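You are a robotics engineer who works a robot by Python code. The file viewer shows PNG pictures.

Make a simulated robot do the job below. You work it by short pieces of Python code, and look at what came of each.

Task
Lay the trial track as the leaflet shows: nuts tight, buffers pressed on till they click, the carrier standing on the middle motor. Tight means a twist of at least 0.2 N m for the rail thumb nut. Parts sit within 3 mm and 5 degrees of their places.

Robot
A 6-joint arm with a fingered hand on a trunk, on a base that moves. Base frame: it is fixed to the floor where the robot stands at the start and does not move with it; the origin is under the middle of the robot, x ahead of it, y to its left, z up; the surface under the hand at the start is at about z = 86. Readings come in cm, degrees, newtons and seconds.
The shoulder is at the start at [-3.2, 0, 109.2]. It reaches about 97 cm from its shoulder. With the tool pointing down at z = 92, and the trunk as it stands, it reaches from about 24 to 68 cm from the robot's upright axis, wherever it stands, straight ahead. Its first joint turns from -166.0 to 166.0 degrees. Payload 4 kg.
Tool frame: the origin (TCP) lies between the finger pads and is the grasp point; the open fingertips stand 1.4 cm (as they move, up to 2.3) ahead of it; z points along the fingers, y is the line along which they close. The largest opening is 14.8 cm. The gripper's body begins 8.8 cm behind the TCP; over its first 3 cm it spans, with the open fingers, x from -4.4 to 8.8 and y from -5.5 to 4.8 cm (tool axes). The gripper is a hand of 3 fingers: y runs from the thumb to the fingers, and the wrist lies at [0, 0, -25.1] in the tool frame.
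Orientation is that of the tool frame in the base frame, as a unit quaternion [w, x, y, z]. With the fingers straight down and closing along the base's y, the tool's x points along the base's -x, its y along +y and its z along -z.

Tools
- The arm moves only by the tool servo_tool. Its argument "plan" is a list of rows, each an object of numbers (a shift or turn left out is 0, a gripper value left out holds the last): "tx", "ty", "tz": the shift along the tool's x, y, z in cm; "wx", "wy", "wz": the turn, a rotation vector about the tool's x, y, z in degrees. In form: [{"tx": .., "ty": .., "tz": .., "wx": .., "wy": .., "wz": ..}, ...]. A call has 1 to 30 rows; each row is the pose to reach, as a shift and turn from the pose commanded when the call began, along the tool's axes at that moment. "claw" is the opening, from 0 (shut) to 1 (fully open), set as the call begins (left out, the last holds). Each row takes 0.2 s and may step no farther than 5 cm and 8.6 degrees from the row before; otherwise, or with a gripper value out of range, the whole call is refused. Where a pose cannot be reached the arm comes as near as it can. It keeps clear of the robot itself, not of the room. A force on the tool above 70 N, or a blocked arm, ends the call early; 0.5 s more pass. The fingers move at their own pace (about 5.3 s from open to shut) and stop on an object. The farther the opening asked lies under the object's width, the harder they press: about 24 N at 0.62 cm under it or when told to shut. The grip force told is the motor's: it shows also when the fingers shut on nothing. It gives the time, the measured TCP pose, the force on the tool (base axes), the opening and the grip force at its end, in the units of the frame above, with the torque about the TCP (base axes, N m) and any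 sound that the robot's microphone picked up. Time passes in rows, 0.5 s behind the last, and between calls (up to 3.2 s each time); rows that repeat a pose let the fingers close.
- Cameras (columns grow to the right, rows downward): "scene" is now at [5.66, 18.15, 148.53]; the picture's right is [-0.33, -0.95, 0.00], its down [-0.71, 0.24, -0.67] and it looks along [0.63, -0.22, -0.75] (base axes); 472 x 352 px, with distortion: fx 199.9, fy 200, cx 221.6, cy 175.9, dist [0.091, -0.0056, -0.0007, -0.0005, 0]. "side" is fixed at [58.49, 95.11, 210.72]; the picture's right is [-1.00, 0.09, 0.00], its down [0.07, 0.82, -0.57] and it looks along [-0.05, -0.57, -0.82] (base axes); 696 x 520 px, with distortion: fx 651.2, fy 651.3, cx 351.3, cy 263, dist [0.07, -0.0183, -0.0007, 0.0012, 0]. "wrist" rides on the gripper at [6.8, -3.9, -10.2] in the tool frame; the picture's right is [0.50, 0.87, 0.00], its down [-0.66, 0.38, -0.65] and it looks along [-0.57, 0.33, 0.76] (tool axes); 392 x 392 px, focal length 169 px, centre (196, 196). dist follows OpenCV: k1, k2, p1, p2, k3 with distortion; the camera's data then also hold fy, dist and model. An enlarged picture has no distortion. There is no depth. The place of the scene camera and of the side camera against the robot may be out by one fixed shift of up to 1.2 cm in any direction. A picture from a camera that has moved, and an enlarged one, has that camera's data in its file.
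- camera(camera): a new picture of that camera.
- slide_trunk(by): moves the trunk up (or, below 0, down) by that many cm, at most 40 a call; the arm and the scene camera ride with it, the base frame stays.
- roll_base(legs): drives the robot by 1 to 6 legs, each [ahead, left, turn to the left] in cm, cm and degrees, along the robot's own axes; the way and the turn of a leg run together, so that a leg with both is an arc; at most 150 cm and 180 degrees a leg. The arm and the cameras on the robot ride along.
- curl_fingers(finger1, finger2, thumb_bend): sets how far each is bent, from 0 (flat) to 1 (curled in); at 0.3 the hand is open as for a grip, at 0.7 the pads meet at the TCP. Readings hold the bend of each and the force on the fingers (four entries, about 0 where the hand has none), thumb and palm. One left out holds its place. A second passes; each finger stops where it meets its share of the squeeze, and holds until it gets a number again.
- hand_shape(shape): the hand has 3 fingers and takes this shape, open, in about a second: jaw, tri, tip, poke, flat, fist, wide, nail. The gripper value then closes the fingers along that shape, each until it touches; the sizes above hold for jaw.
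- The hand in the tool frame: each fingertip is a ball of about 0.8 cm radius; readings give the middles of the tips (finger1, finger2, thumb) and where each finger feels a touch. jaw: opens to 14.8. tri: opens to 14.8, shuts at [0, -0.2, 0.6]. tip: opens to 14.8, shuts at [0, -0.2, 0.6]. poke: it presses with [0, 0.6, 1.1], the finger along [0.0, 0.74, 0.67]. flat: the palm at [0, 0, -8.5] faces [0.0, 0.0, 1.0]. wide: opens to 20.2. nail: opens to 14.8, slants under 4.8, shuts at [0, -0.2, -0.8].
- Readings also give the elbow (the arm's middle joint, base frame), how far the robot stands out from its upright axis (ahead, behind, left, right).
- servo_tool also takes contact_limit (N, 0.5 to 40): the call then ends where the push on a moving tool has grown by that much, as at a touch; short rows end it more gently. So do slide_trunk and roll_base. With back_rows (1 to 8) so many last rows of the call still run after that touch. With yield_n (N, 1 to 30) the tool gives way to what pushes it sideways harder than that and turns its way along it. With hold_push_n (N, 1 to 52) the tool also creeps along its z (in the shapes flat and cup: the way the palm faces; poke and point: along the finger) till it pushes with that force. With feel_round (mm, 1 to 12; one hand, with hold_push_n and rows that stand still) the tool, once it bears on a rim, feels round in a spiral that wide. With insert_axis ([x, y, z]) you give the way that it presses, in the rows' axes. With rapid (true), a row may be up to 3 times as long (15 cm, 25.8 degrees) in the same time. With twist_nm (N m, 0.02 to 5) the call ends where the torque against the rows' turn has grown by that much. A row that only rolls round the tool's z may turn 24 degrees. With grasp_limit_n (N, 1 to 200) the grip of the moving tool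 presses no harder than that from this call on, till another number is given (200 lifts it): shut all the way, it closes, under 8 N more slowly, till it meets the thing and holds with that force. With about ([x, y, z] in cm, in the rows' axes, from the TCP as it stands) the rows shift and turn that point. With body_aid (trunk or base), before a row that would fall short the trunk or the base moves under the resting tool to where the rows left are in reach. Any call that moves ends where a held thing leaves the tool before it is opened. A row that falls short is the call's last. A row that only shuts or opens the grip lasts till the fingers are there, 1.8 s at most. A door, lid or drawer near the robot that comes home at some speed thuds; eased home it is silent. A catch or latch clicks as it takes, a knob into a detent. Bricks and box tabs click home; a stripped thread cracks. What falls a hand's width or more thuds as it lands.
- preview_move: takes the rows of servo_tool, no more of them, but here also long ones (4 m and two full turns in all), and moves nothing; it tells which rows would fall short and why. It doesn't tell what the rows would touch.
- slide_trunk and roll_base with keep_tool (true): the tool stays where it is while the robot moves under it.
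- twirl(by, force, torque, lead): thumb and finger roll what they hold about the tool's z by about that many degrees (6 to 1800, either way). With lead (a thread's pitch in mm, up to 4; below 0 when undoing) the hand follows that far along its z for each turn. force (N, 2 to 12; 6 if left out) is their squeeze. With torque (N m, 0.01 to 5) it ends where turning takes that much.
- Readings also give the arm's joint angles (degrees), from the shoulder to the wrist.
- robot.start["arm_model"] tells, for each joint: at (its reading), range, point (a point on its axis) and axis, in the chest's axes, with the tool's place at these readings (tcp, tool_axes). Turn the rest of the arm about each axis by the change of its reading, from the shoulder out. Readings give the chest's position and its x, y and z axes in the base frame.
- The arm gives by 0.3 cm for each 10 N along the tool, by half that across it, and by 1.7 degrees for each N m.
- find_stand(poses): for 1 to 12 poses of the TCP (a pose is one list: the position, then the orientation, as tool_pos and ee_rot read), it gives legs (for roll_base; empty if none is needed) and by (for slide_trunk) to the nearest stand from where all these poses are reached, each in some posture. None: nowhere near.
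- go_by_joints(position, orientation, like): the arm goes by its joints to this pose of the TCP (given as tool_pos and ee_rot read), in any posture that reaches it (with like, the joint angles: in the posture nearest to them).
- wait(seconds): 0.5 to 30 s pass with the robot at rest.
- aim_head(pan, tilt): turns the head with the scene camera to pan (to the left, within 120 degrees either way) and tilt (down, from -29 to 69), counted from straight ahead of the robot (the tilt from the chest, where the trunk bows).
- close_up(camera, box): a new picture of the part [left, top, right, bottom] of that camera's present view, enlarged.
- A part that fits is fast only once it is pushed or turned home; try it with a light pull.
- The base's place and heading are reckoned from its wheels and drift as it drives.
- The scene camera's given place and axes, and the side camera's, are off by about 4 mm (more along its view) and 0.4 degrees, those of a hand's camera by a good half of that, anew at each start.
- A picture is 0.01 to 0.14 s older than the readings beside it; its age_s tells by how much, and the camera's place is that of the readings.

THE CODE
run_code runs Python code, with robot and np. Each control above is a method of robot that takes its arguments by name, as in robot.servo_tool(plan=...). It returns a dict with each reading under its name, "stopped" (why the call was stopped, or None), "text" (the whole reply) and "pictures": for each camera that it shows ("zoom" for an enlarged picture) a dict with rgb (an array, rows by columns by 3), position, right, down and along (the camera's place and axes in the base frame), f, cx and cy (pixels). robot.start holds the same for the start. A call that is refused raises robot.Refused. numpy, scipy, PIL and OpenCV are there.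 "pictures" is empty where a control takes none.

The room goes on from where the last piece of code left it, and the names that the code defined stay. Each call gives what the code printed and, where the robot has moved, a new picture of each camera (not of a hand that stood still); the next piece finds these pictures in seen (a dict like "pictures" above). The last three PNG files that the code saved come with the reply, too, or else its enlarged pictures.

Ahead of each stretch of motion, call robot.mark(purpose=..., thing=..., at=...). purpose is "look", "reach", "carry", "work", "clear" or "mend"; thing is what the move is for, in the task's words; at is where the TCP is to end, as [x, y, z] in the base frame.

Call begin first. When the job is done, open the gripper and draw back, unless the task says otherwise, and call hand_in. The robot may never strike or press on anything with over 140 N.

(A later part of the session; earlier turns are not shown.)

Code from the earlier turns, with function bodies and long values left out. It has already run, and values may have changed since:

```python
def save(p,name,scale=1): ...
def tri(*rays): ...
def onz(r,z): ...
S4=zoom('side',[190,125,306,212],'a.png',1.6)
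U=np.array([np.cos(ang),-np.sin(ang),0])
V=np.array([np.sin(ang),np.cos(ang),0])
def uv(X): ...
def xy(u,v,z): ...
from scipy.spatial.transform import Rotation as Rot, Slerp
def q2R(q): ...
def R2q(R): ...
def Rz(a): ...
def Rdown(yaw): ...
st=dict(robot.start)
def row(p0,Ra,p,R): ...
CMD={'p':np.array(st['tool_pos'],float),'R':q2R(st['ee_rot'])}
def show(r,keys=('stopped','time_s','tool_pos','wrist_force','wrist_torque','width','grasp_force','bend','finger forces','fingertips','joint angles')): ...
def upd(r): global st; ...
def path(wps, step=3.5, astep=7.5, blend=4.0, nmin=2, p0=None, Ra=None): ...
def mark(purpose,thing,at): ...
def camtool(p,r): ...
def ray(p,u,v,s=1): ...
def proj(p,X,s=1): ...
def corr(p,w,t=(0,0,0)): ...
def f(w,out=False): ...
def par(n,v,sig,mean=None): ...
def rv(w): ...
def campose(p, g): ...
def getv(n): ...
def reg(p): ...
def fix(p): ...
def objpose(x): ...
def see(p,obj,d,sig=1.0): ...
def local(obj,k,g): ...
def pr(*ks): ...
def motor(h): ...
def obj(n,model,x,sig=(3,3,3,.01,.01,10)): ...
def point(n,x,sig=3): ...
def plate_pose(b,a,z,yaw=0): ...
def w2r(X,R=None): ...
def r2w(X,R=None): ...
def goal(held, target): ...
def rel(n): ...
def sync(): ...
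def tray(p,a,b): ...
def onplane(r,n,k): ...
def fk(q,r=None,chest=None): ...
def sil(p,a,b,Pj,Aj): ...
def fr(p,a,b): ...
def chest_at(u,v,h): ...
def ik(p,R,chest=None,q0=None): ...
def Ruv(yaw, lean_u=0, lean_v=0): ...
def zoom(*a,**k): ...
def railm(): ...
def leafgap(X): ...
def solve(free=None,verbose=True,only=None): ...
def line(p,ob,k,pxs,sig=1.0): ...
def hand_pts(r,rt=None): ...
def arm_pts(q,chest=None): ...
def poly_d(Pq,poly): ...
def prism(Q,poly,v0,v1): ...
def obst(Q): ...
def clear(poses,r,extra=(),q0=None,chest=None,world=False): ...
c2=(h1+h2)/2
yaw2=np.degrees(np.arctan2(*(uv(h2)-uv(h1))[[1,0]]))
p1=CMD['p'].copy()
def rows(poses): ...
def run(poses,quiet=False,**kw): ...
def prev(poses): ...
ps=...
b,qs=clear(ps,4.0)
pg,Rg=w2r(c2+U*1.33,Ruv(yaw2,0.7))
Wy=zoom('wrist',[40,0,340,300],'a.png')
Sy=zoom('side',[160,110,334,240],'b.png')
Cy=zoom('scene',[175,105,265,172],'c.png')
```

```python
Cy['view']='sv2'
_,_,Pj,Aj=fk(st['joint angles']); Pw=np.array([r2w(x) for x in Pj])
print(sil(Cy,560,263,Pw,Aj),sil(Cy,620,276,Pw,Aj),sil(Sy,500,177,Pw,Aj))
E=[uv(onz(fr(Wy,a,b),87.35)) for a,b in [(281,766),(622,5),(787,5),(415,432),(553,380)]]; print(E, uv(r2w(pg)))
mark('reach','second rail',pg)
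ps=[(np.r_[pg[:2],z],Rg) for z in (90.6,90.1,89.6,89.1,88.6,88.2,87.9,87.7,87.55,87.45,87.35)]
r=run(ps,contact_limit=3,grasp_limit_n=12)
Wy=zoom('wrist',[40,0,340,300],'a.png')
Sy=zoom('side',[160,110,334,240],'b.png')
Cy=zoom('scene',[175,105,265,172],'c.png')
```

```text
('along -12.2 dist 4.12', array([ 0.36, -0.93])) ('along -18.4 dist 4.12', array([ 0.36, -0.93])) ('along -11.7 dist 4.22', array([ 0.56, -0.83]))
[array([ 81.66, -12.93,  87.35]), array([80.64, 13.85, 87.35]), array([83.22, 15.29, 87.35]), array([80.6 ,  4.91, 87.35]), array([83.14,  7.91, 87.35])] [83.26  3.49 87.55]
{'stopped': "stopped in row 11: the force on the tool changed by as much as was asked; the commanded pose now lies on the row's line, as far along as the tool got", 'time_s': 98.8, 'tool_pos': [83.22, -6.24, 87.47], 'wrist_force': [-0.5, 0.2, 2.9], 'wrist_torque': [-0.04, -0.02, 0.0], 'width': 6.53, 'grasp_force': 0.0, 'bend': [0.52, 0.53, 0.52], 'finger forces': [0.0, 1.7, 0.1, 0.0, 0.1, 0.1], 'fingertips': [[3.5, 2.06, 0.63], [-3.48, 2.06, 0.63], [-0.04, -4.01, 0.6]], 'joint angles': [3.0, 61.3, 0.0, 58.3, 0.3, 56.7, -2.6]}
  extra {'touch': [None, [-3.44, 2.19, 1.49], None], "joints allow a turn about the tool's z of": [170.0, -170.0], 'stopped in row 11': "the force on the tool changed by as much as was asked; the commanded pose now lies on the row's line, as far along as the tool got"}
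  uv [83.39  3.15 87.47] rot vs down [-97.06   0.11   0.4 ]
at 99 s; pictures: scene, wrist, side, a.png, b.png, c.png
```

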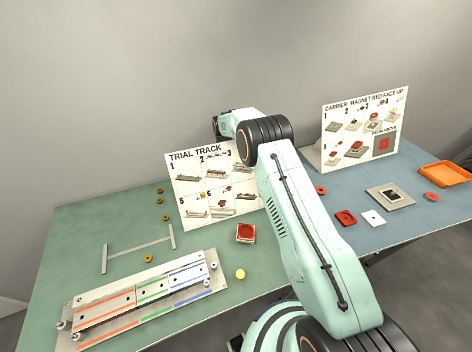

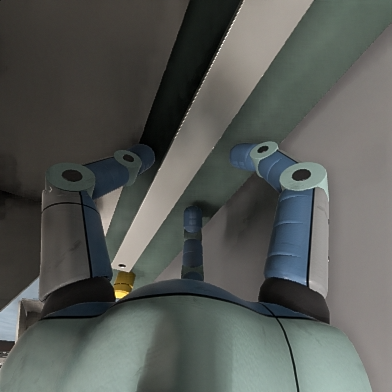

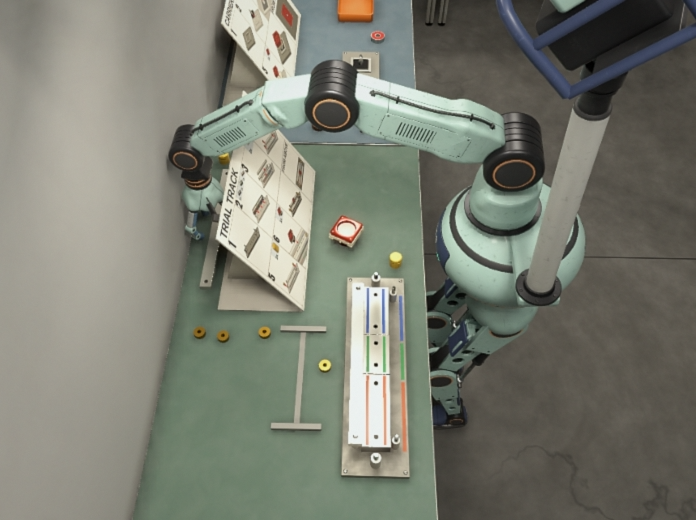

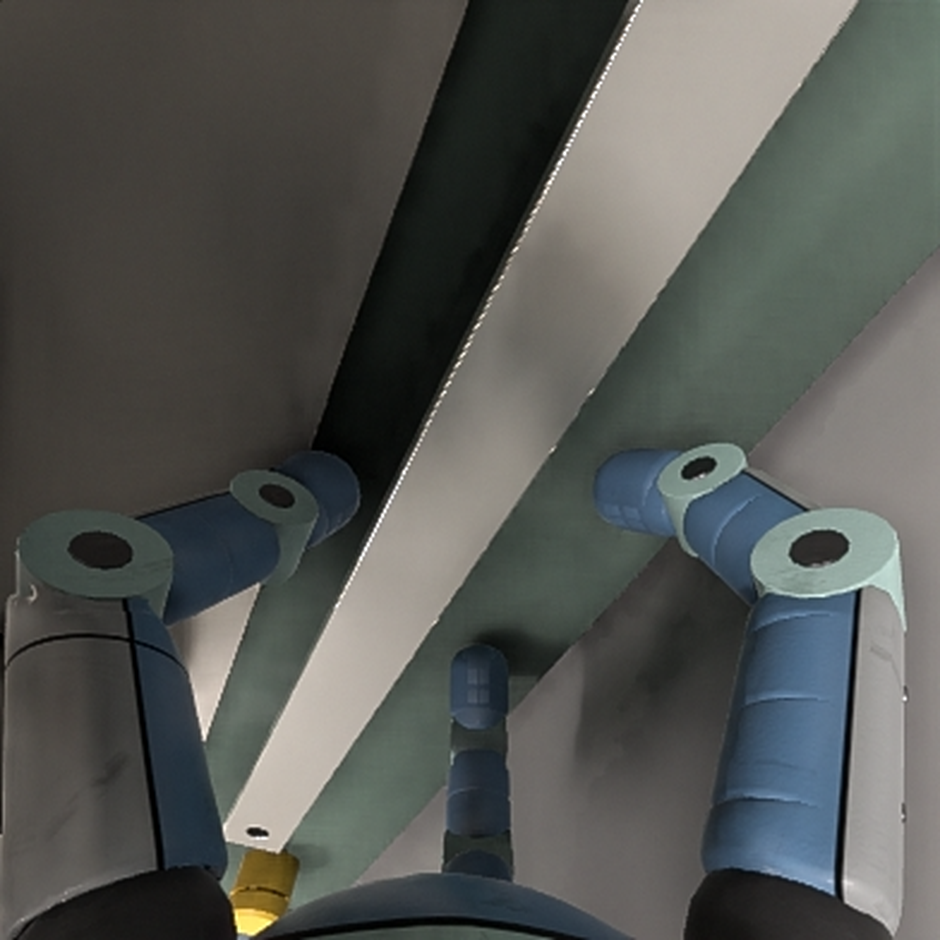

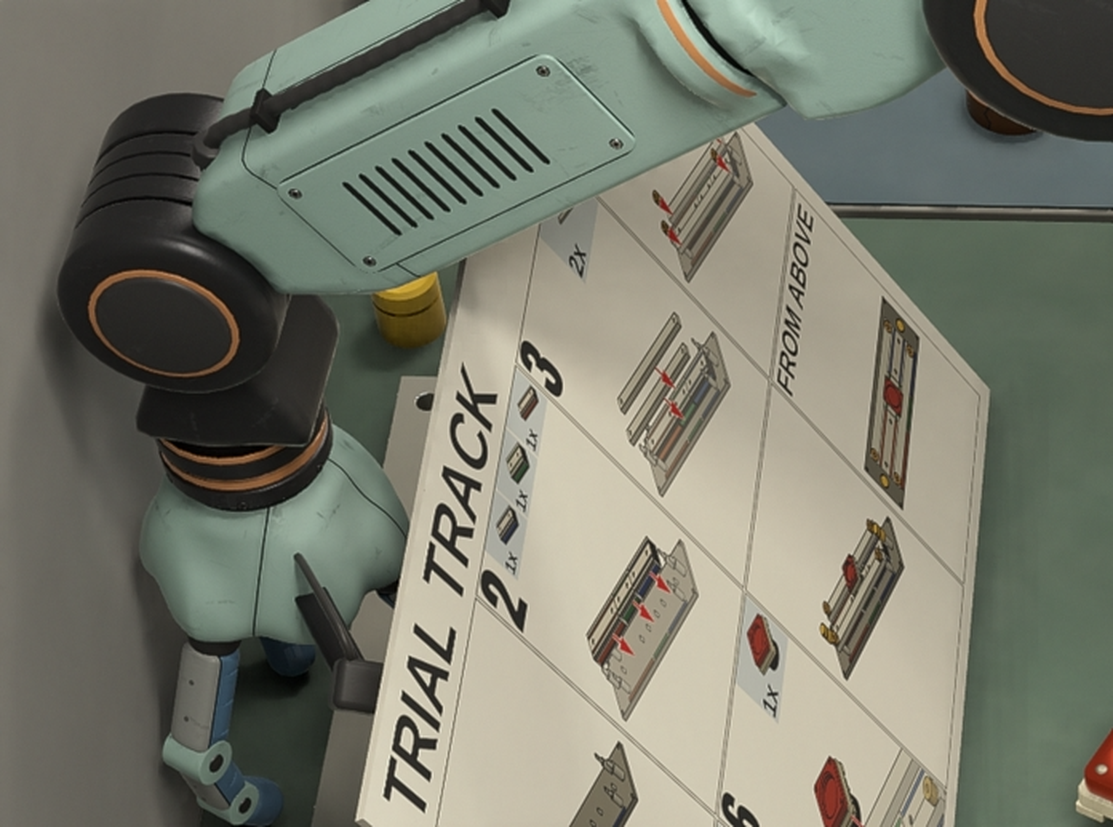

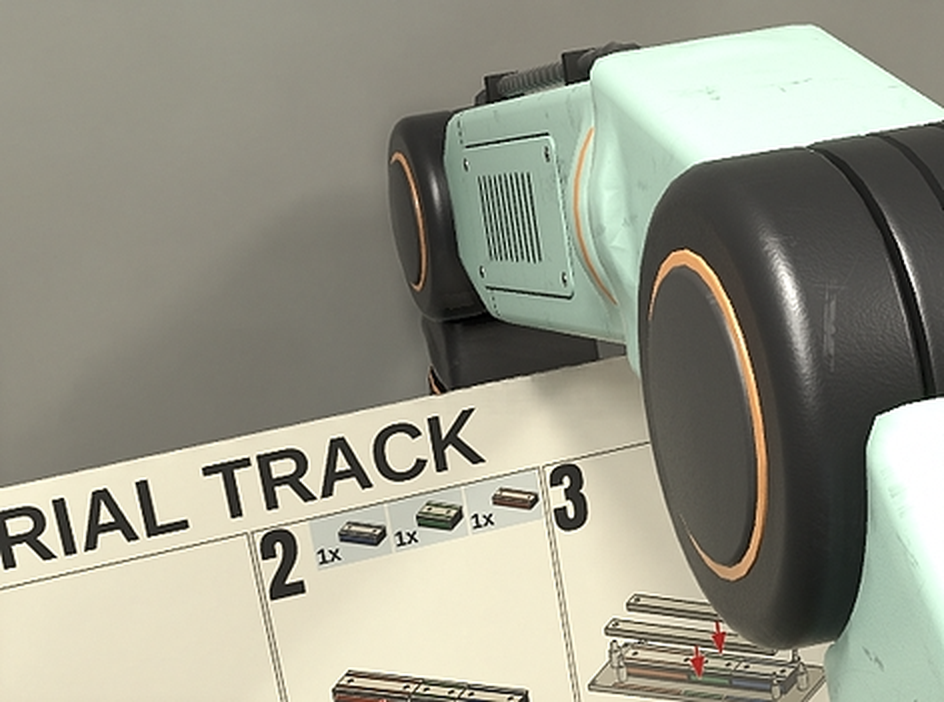

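```python
pg=CMD['p']+V*0.12+[0,0,0.05]
mark('reach','second rail',pg)
r=run([(pg,Rg)]*12,claw=0.0,grasp_limit_n=14)
Wy=zoom('wrist',[40,0,340,300],'a.png')
Sy=zoom('side',[160,170,276,257],'b.png')
```

```text
{'stopped': None, 'time_s': 101.6, 'tool_pos': [83.28, -6.1, 87.57], 'wrist_force': [1.9, 0.4, 0.2], 'wrist_torque': [0.03, -0.03, -0.01], 'width': 2.73, 'grasp_force': 10.9, 'bend': [0.7, 0.68, 0.56], 'finger forces': [2.3, 0.1, 0.0, 0.0, 0.8, 0.0], 'fingertips': [[0.56, 0.51, 0.69], [-1.0, 0.55, 0.53], [-0.03, -3.48, 0.56]], 'joint angles': [3.0, 61.3, 0.0, 58.1, 0.4, 56.8, -2.6]}
  extra {'mean force': [0.41, 0.06, 0.33], 'touch': [[0.62, 0.0, 1.02], None, [-0.01, -2.81, 0.62]], "joints allow a turn about the tool's z of": [170.0, -170.0]}
  uv [83.44  3.29 87.57] rot vs down [-97.06   0.19   0.48]
at 102 s; pictures: scene, wrist, side, a.png, b.png
```

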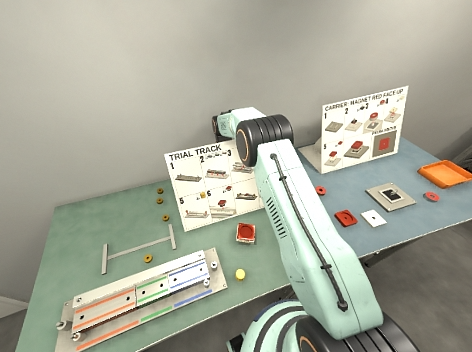

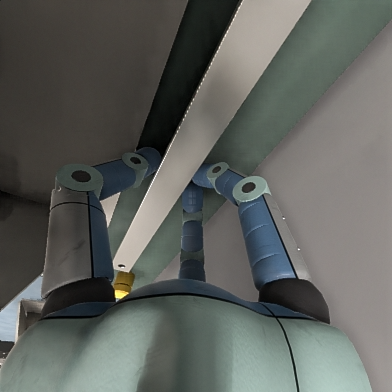

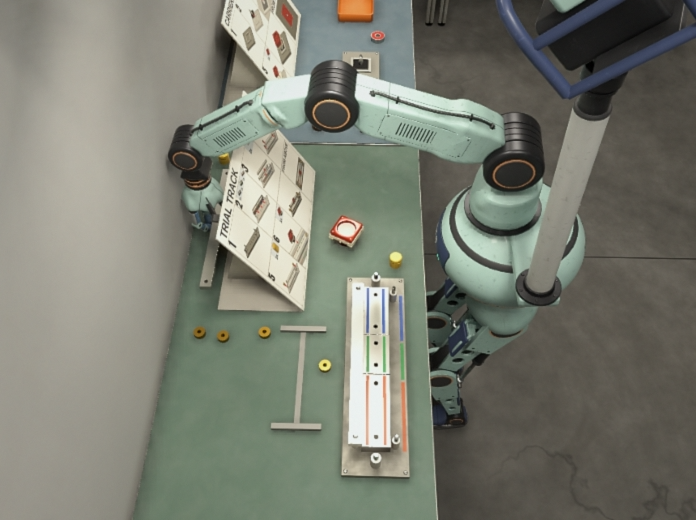

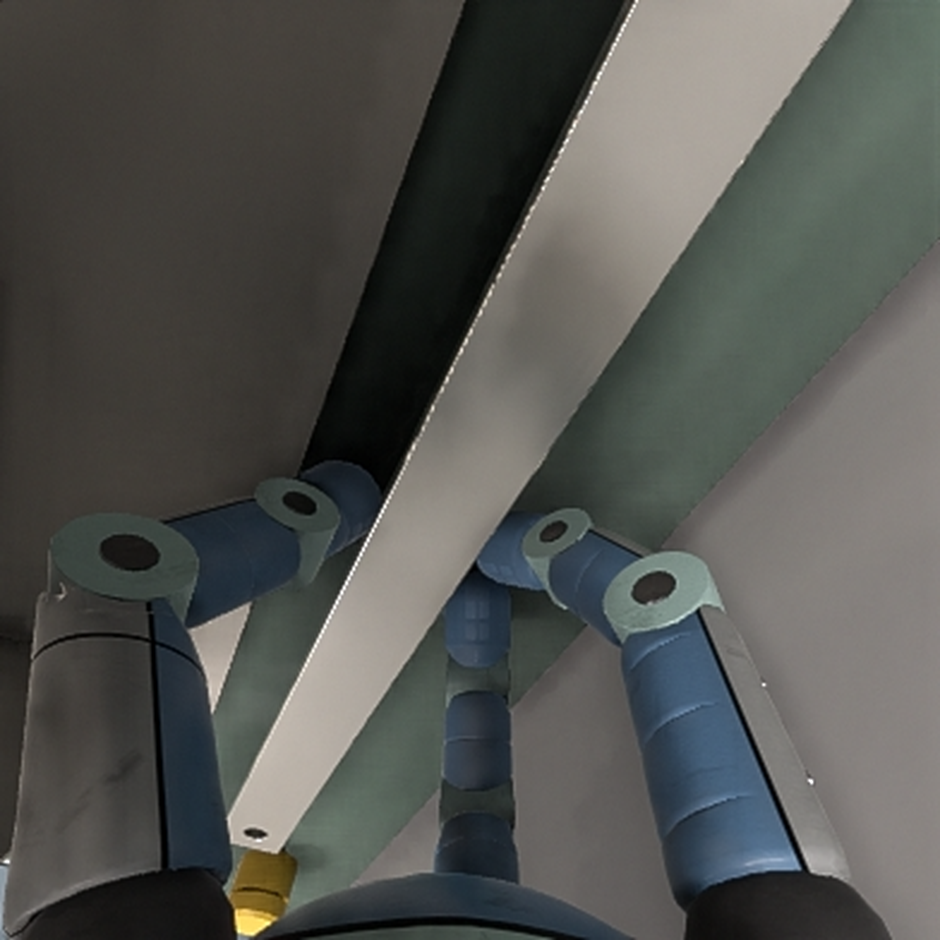

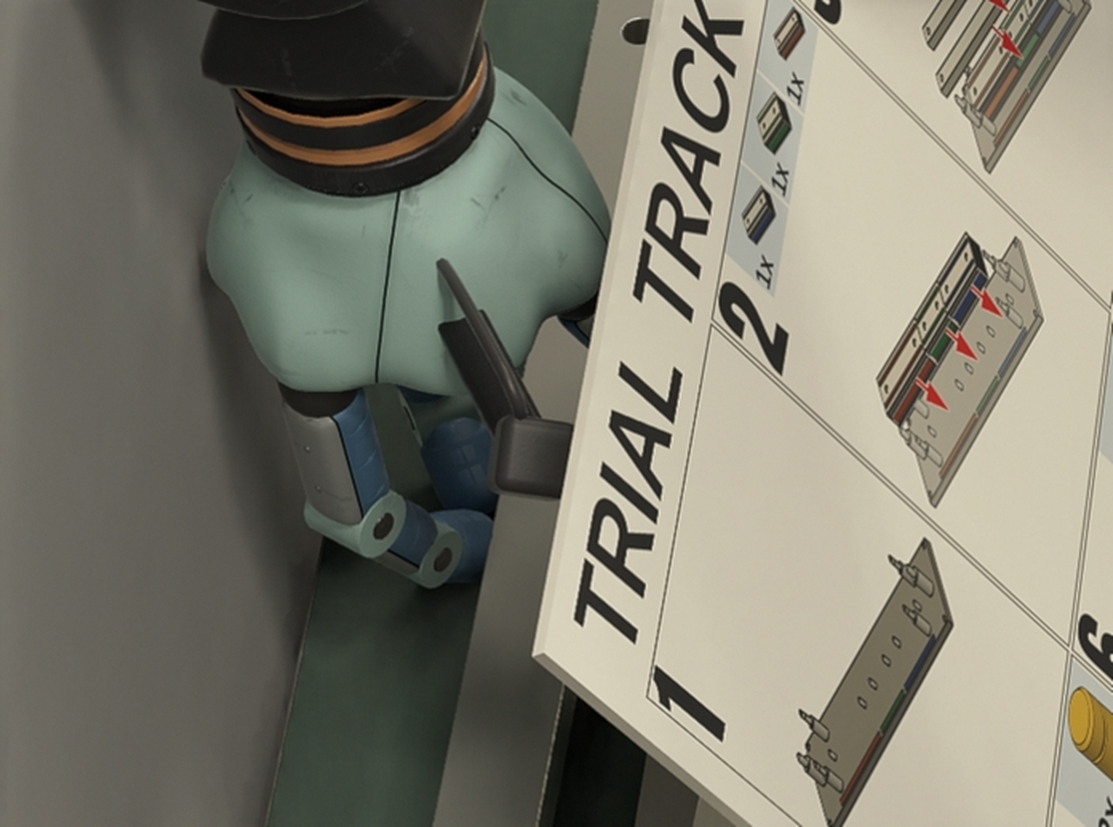

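```python
r=upd(robot.curl_fingers(thumb_bend=0.68)); show(r)
Wy=zoom('wrist',[40,0,340,300],'a.png')
Sy=zoom('side',[160,170,276,257],'b.png')
```

```text
{'stopped': None, 'time_s': 102.5, 'tool_pos': [83.37, -6.08, 87.73], 'wrist_force': [1.3, 0.1, 3.1], 'wrist_torque': [0.02, 0.11, 0.05], 'width': 2.32, 'grasp_force': 4.3, 'bend': [0.71, 0.71, 0.59], 'finger forces': [0.0, 0.0, 0.0, 0.0, 7.8, 0.1], 'fingertips': [[0.43, 0.34, 0.36], [-0.78, 0.31, 0.3], [0.0, -3.49, 0.91]], 'joint angles': [2.9, 61.4, 0.0, 57.7, 0.4, 57.3, -2.6]}
  extra {'mean force': [1.27, 0.52, 2.67], 'touch': [None, None, [-0.01, -3.2, 1.07]]}
  uv [83.53  3.32 87.73] rot vs down [-97.13   0.2    0.64]
at 103 s; pictures: scene, wrist, side, a.png, b.png
```

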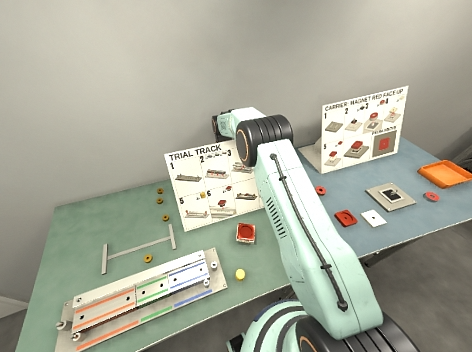

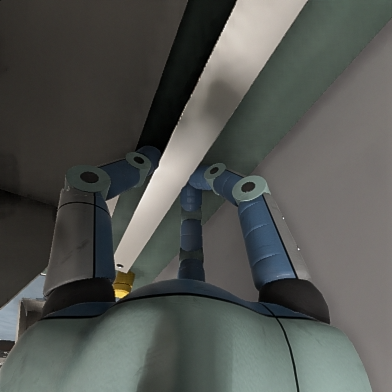

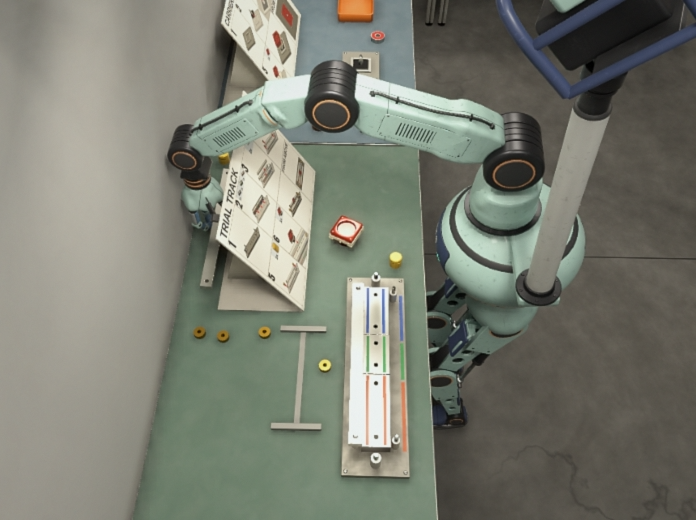

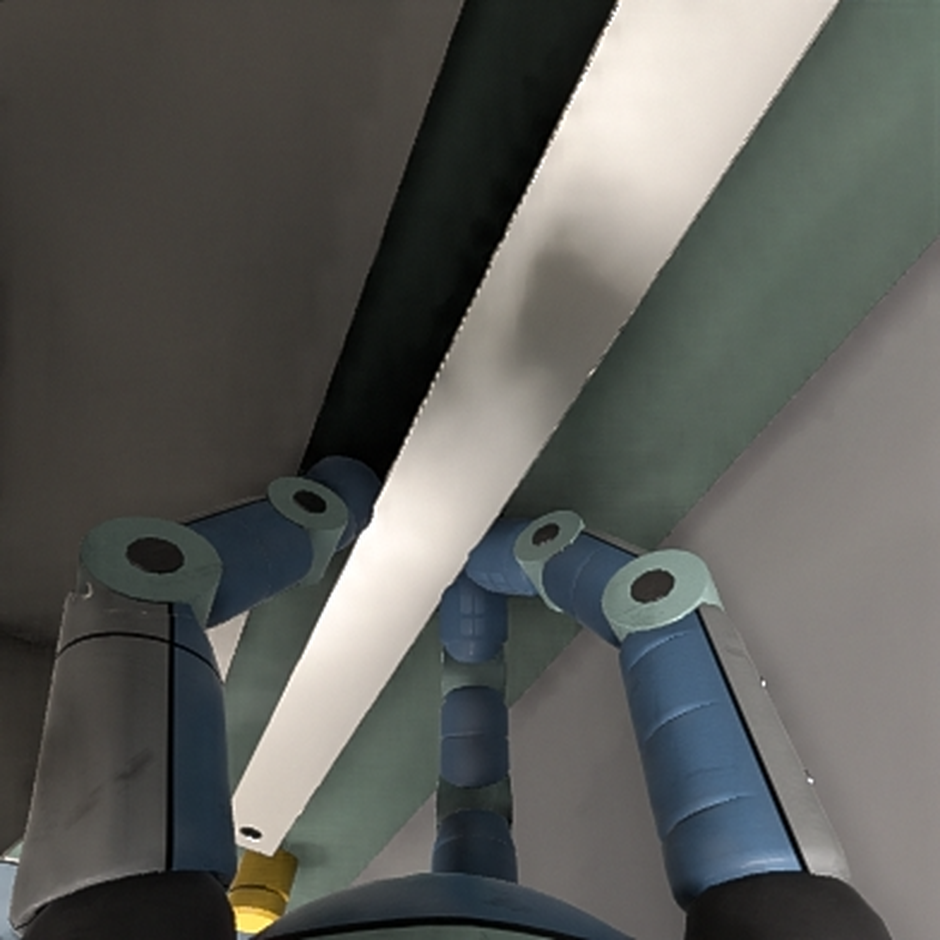

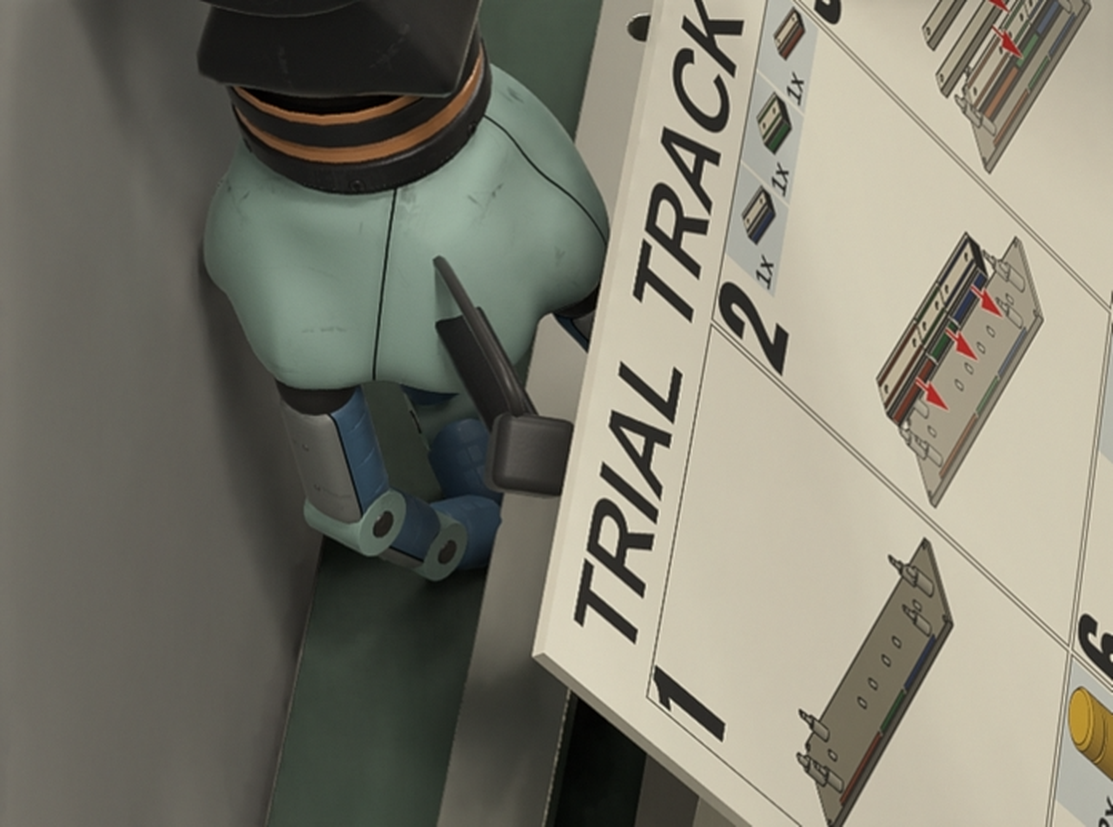

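```python
r=robot.camera(camera='wrist'); print(r['text'])
Wz=zoom('wrist',[120,110,240,230],'a.png')
Sz=zoom('side',[170,235,286,322],'b.png')
print(uv(r2w(st['tool_pos'])))
```

```text
taken
[83.45  3.54 87.73]
at 103 s; pictures: a.png, b.png
```

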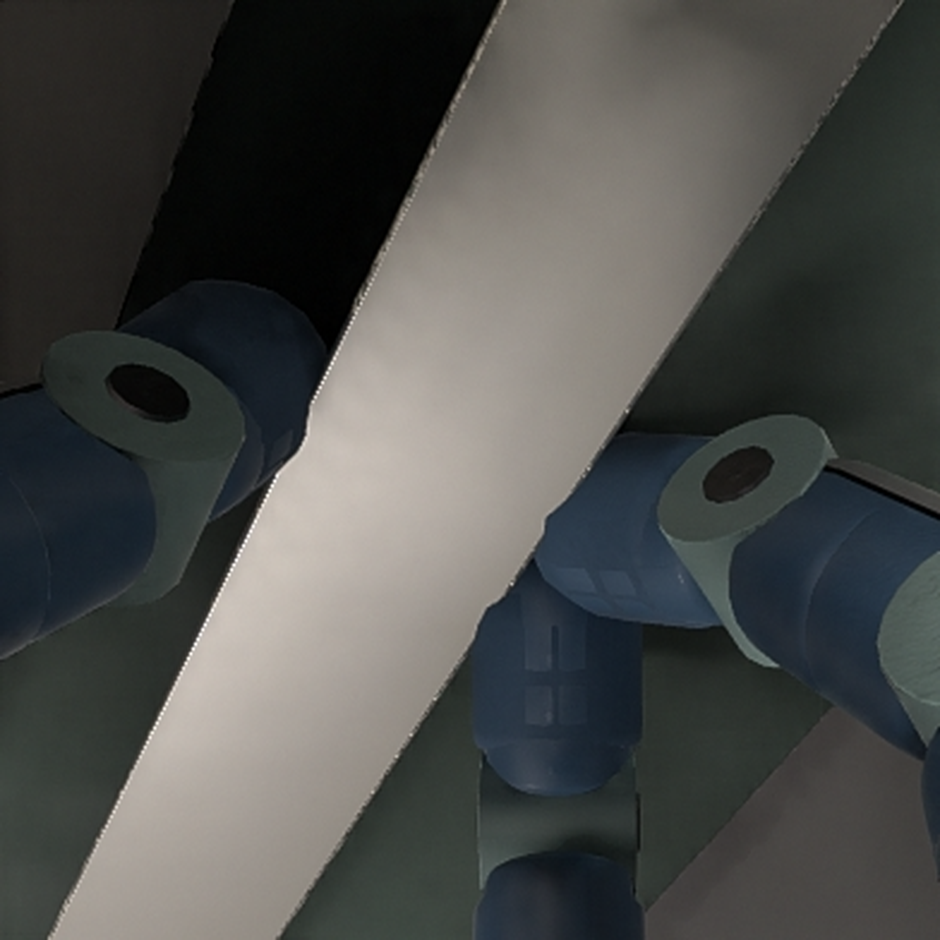

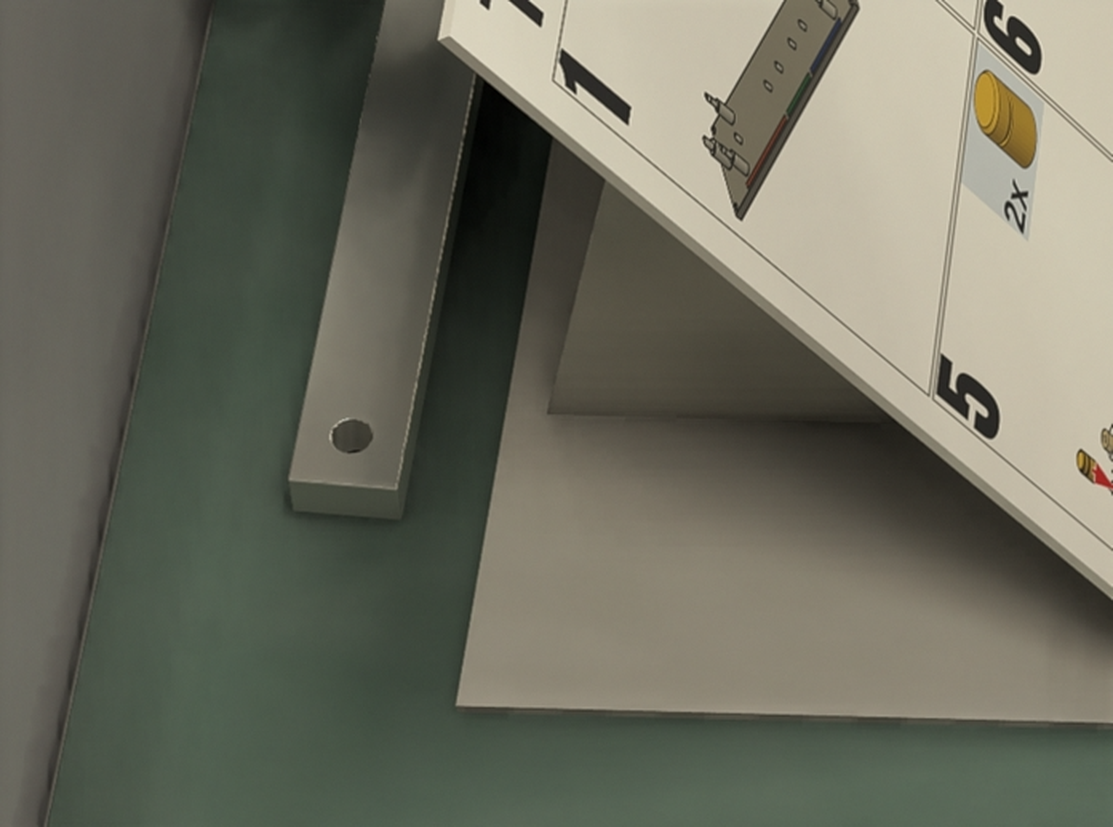

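```python
t,R=w2r(*plate_pose(-3.84,0,4.35,-90))
mark('carry','second rail',t+U*1.0+[0,0,0.2])
r=run([(pg+[0,0,z],Rg) for z in (0.15,0.3,0.4,0.5,0.6,0.8,1.0)])
Wz=zoom('wrist',[120,110,240,230],'a.png')
Sz=zoom('side',[170,235,286,322],'b.png')
Sy=zoom('side',[160,170,276,257],'c.png')
```

```text
{'stopped': None, 'time_s': 104.3, 'tool_pos': [83.23, -6.06, 88.35], 'wrist_force': [-0.2, 0.2, -3.4], 'wrist_torque': [0.0, -0.03, -0.02], 'width': 2.33, 'grasp_force': 2.8, 'bend': [0.72, 0.71, 0.59], 'finger forces': [0.1, 0.0, 0.1, 0.0, 4.9, 0.0], 'fingertips': [[0.51, 0.18, 0.37], [-0.68, 0.2, 0.34], [-0.02, -3.51, 0.88]], 'joint angles': [2.9, 60.3, 0.0, 58.7, 0.4, 57.2, -2.5]}
  extra {'touch': [None, None, [0.04, -3.01, 0.86]], "joints allow a turn about the tool's z of": [170.0, -170.0]}
  uv [83.38  3.33 88.35] rot vs down [-96.97   0.11   0.4 ]
at 104 s; pictures: scene, wrist, side, a.png, b.png, c.png
```

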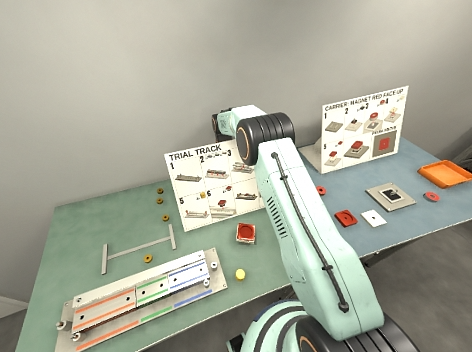

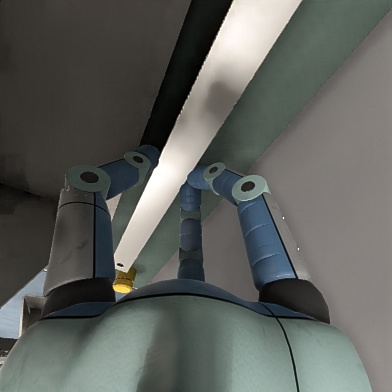

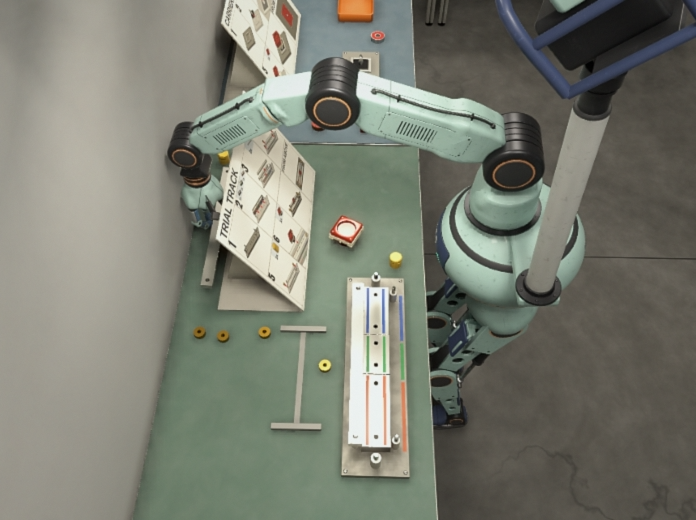

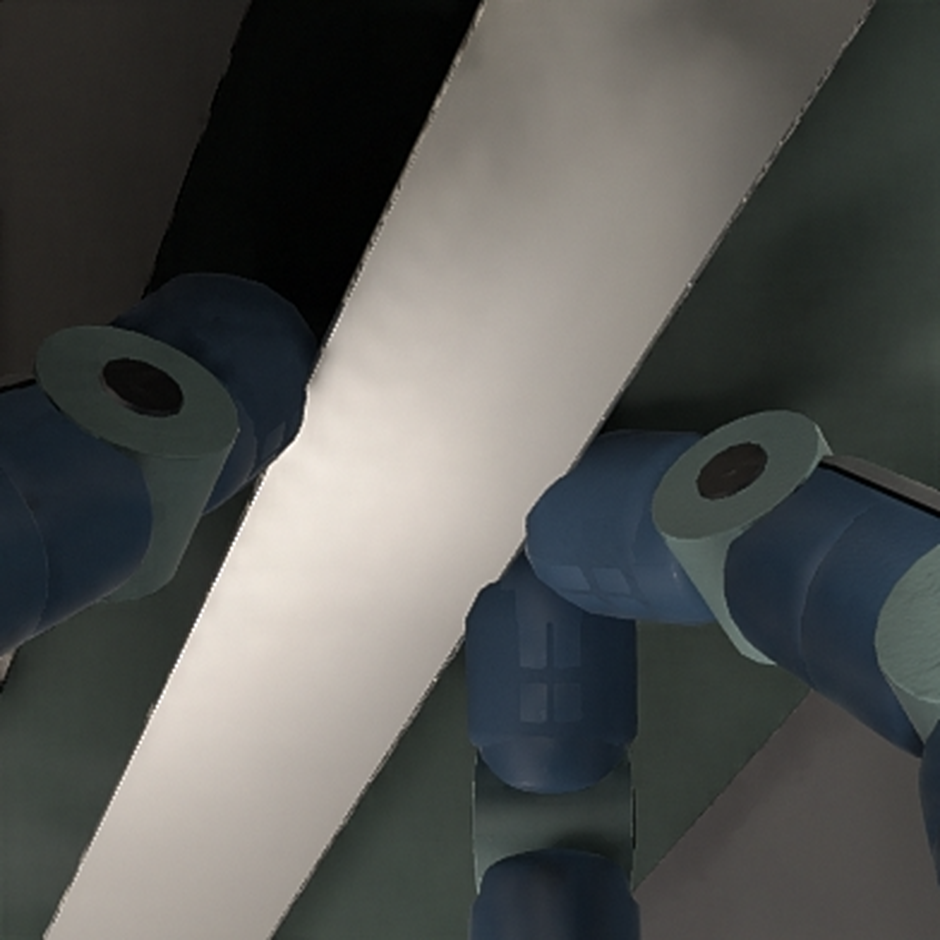

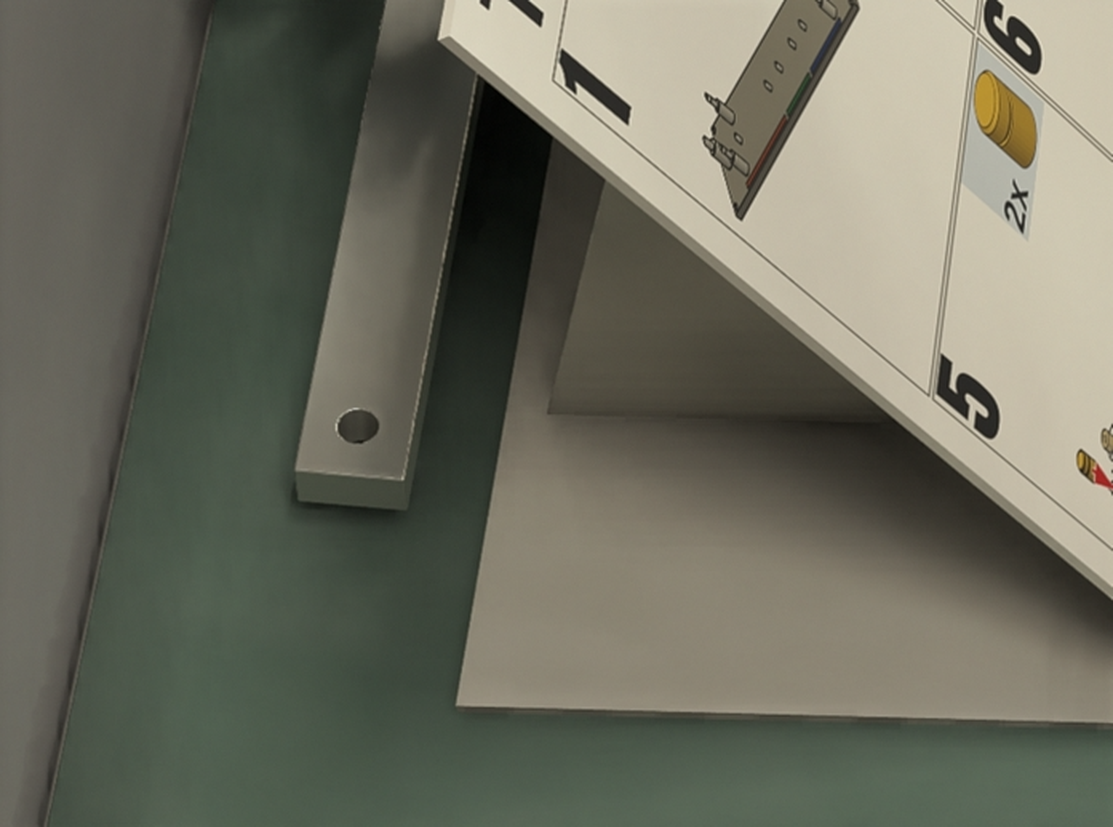

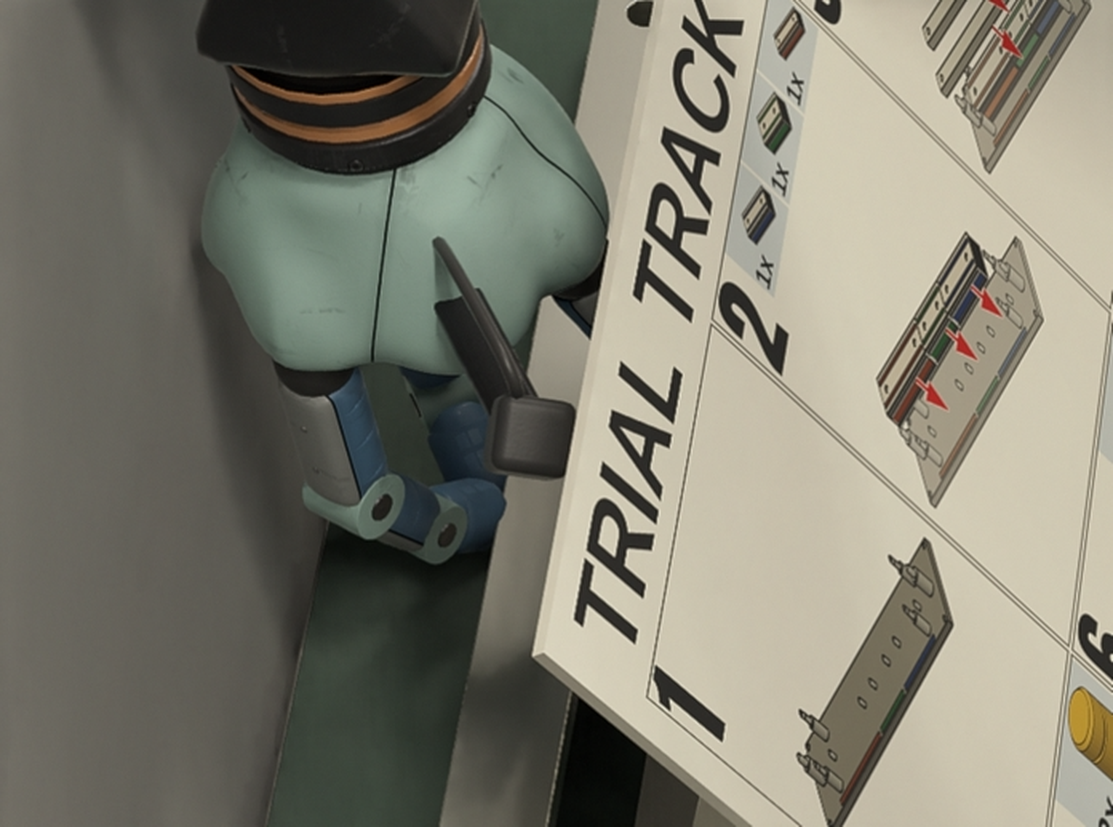

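```python
r=upd(robot.curl_fingers(thumb_bend=0.70)); show(r)
Wz=zoom('wrist',[120,110,240,230],'a.png')
Sz=zoom('side',[170,235,286,322],'b.png')
Sy=zoom('side',[160,170,276,257],'c.png')
```

```text
{'stopped': None, 'time_s': 105.3, 'tool_pos': [83.26, -6.11, 88.74], 'wrist_force': [0.0, 0.8, 0.1], 'wrist_torque': [-0.02, 0.01, 0.0], 'width': 2.32, 'grasp_force': 2.4, 'bend': [0.72, 0.71, 0.63], 'finger forces': [0.0, 0.0, 0.1, 0.1, 4.3, 0.0], 'fingertips': [[0.55, 0.09, 0.34], [-0.68, 0.2, 0.34], [0.07, -3.61, 1.19]], 'joint angles': [2.9, 60.3, 0.0, 58.6, 0.4, 57.3, -2.5]}
  extra {'mean force': [0.19, -0.05, -2.7], 'touch': [None, None, [-0.06, -3.0, 1.23]]}
  uv [83.42  3.28 88.74] rot vs down [-96.97   0.12   0.56]
at 105 s; pictures: scene, wrist, side, a.png, b.png, c.png
```

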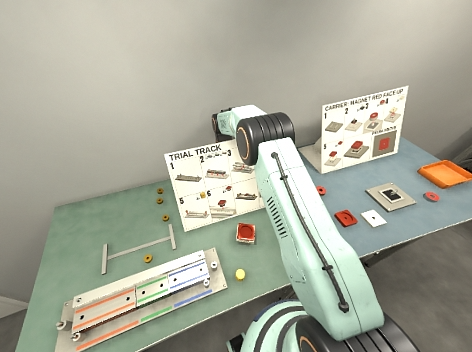

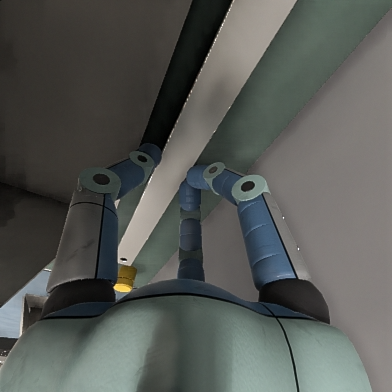

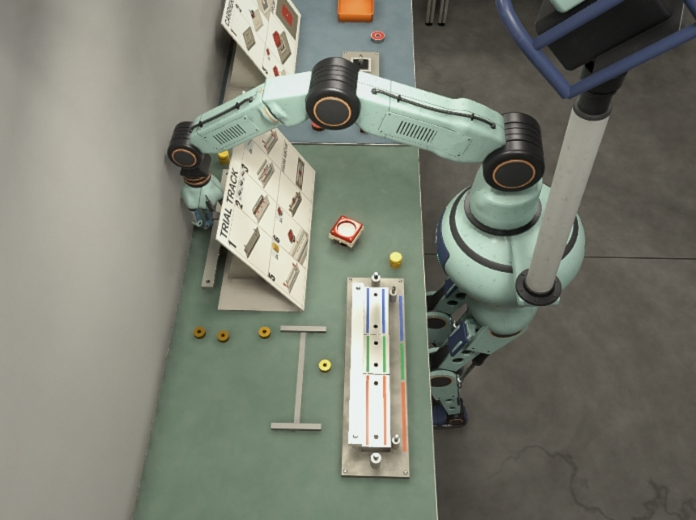

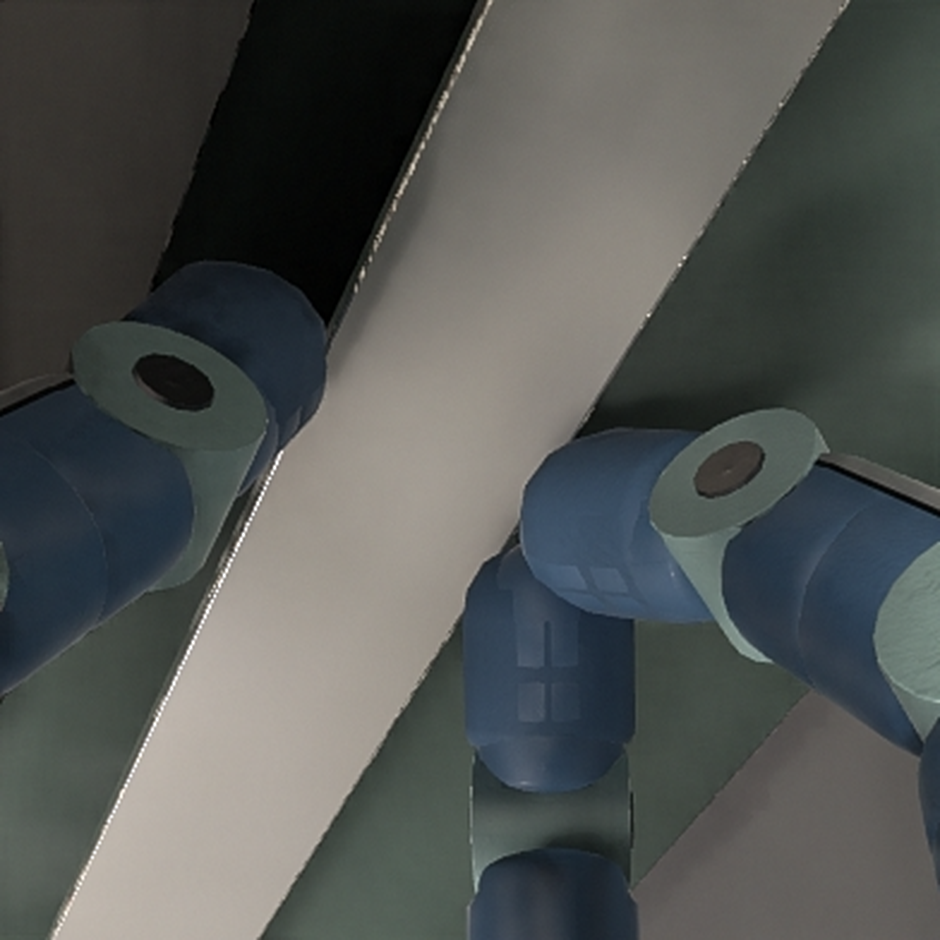

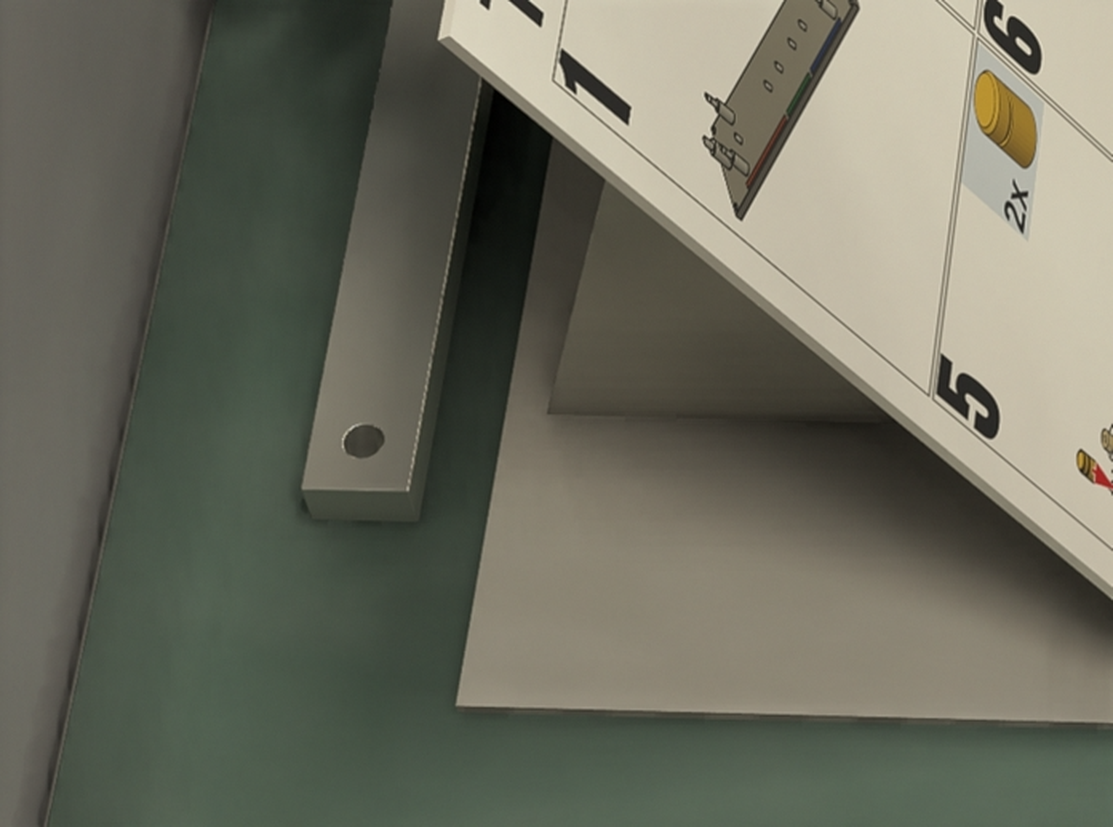

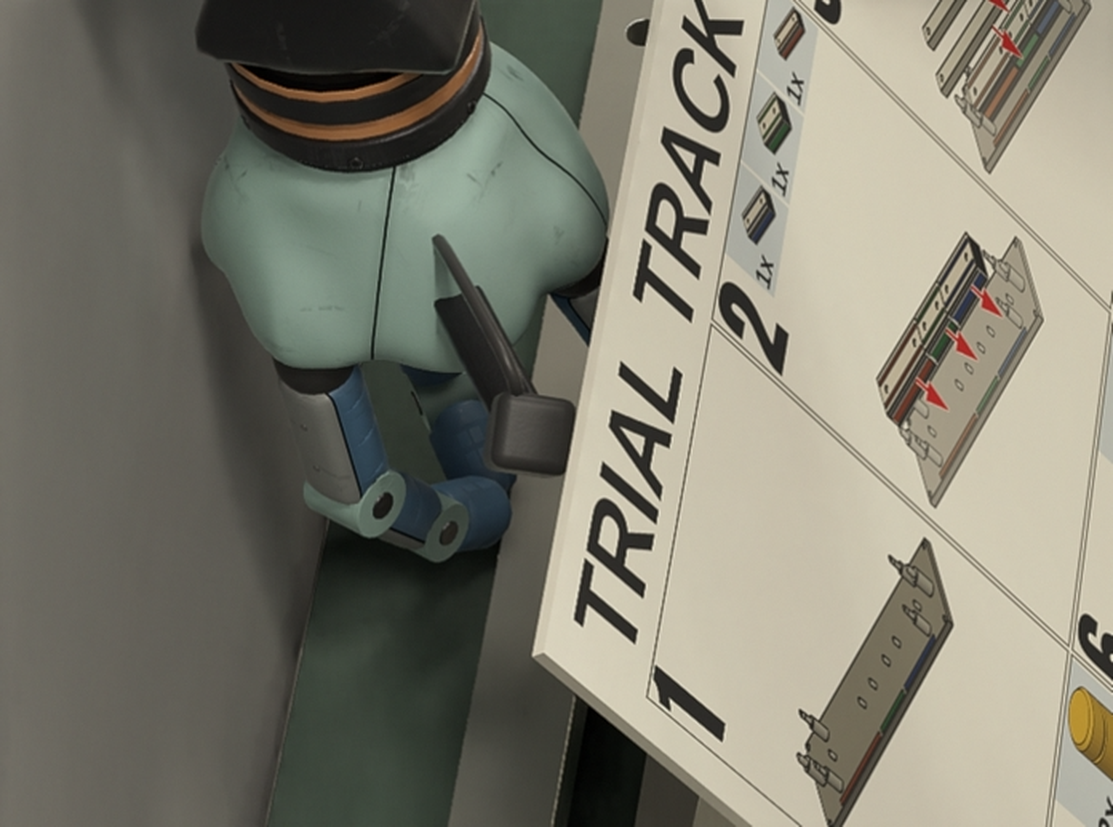

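```python
print([uv(onz(fr(Sz,363,440),87.33)),uv(onz(fr(Sy,641,32),87.33))],[uv(onz(fr(Wz,a,b),87.35)) for a,b in [(488,5),(845,5),(62,930),(265,935)]])
pg=w2r(xy(83.2,3.52,87.72))
mark('mend','second rail',pg)
r=run([(np.r_[pg[:2],88.6],Rg)]*6,claw=0.45)
Wy=zoom('wrist',[40,0,340,300],'a.png'); sync()
```

```text
[array([81.68, 20.09, 87.33]), array([ 81.71, -13.09,  87.33])] [array([80.37,  7.6 , 87.35]), array([82.96,  9.07, 87.35]), array([80.46, -6.4 , 87.35]), array([83.05, -5.05, 87.35])]
{'stopped': None, 'time_s': 106.6, 'tool_pos': [83.11, -5.92, 88.5], 'wrist_force': [-0.4, 0.0, 0.2], 'wrist_torque': [0.01, 0.02, 0.02], 'width': 6.67, 'grasp_force': 0.0, 'bend': [0.52, 0.52, 0.52], 'finger forces': [0.0, 0.0, 0.0, 0.0, 0.0, 0.0], 'fingertips': [[3.6, 2.11, 0.63], [-3.68, 2.09, 0.64], [0.04, -3.99, 0.56]], 'joint angles': [2.9, 60.0, 0.0, 59.0, 0.4, 57.3, -2.5]}
  extra {'mean force': [-0.02, -0.12, -0.07], "joints allow a turn about the tool's z of": [170.0, -170.0]}
  uv [83.25  3.45 88.5 ] rot vs down [-96.97   0.12   0.56]
at 107 s; pictures: scene, wrist, side, a.png
```

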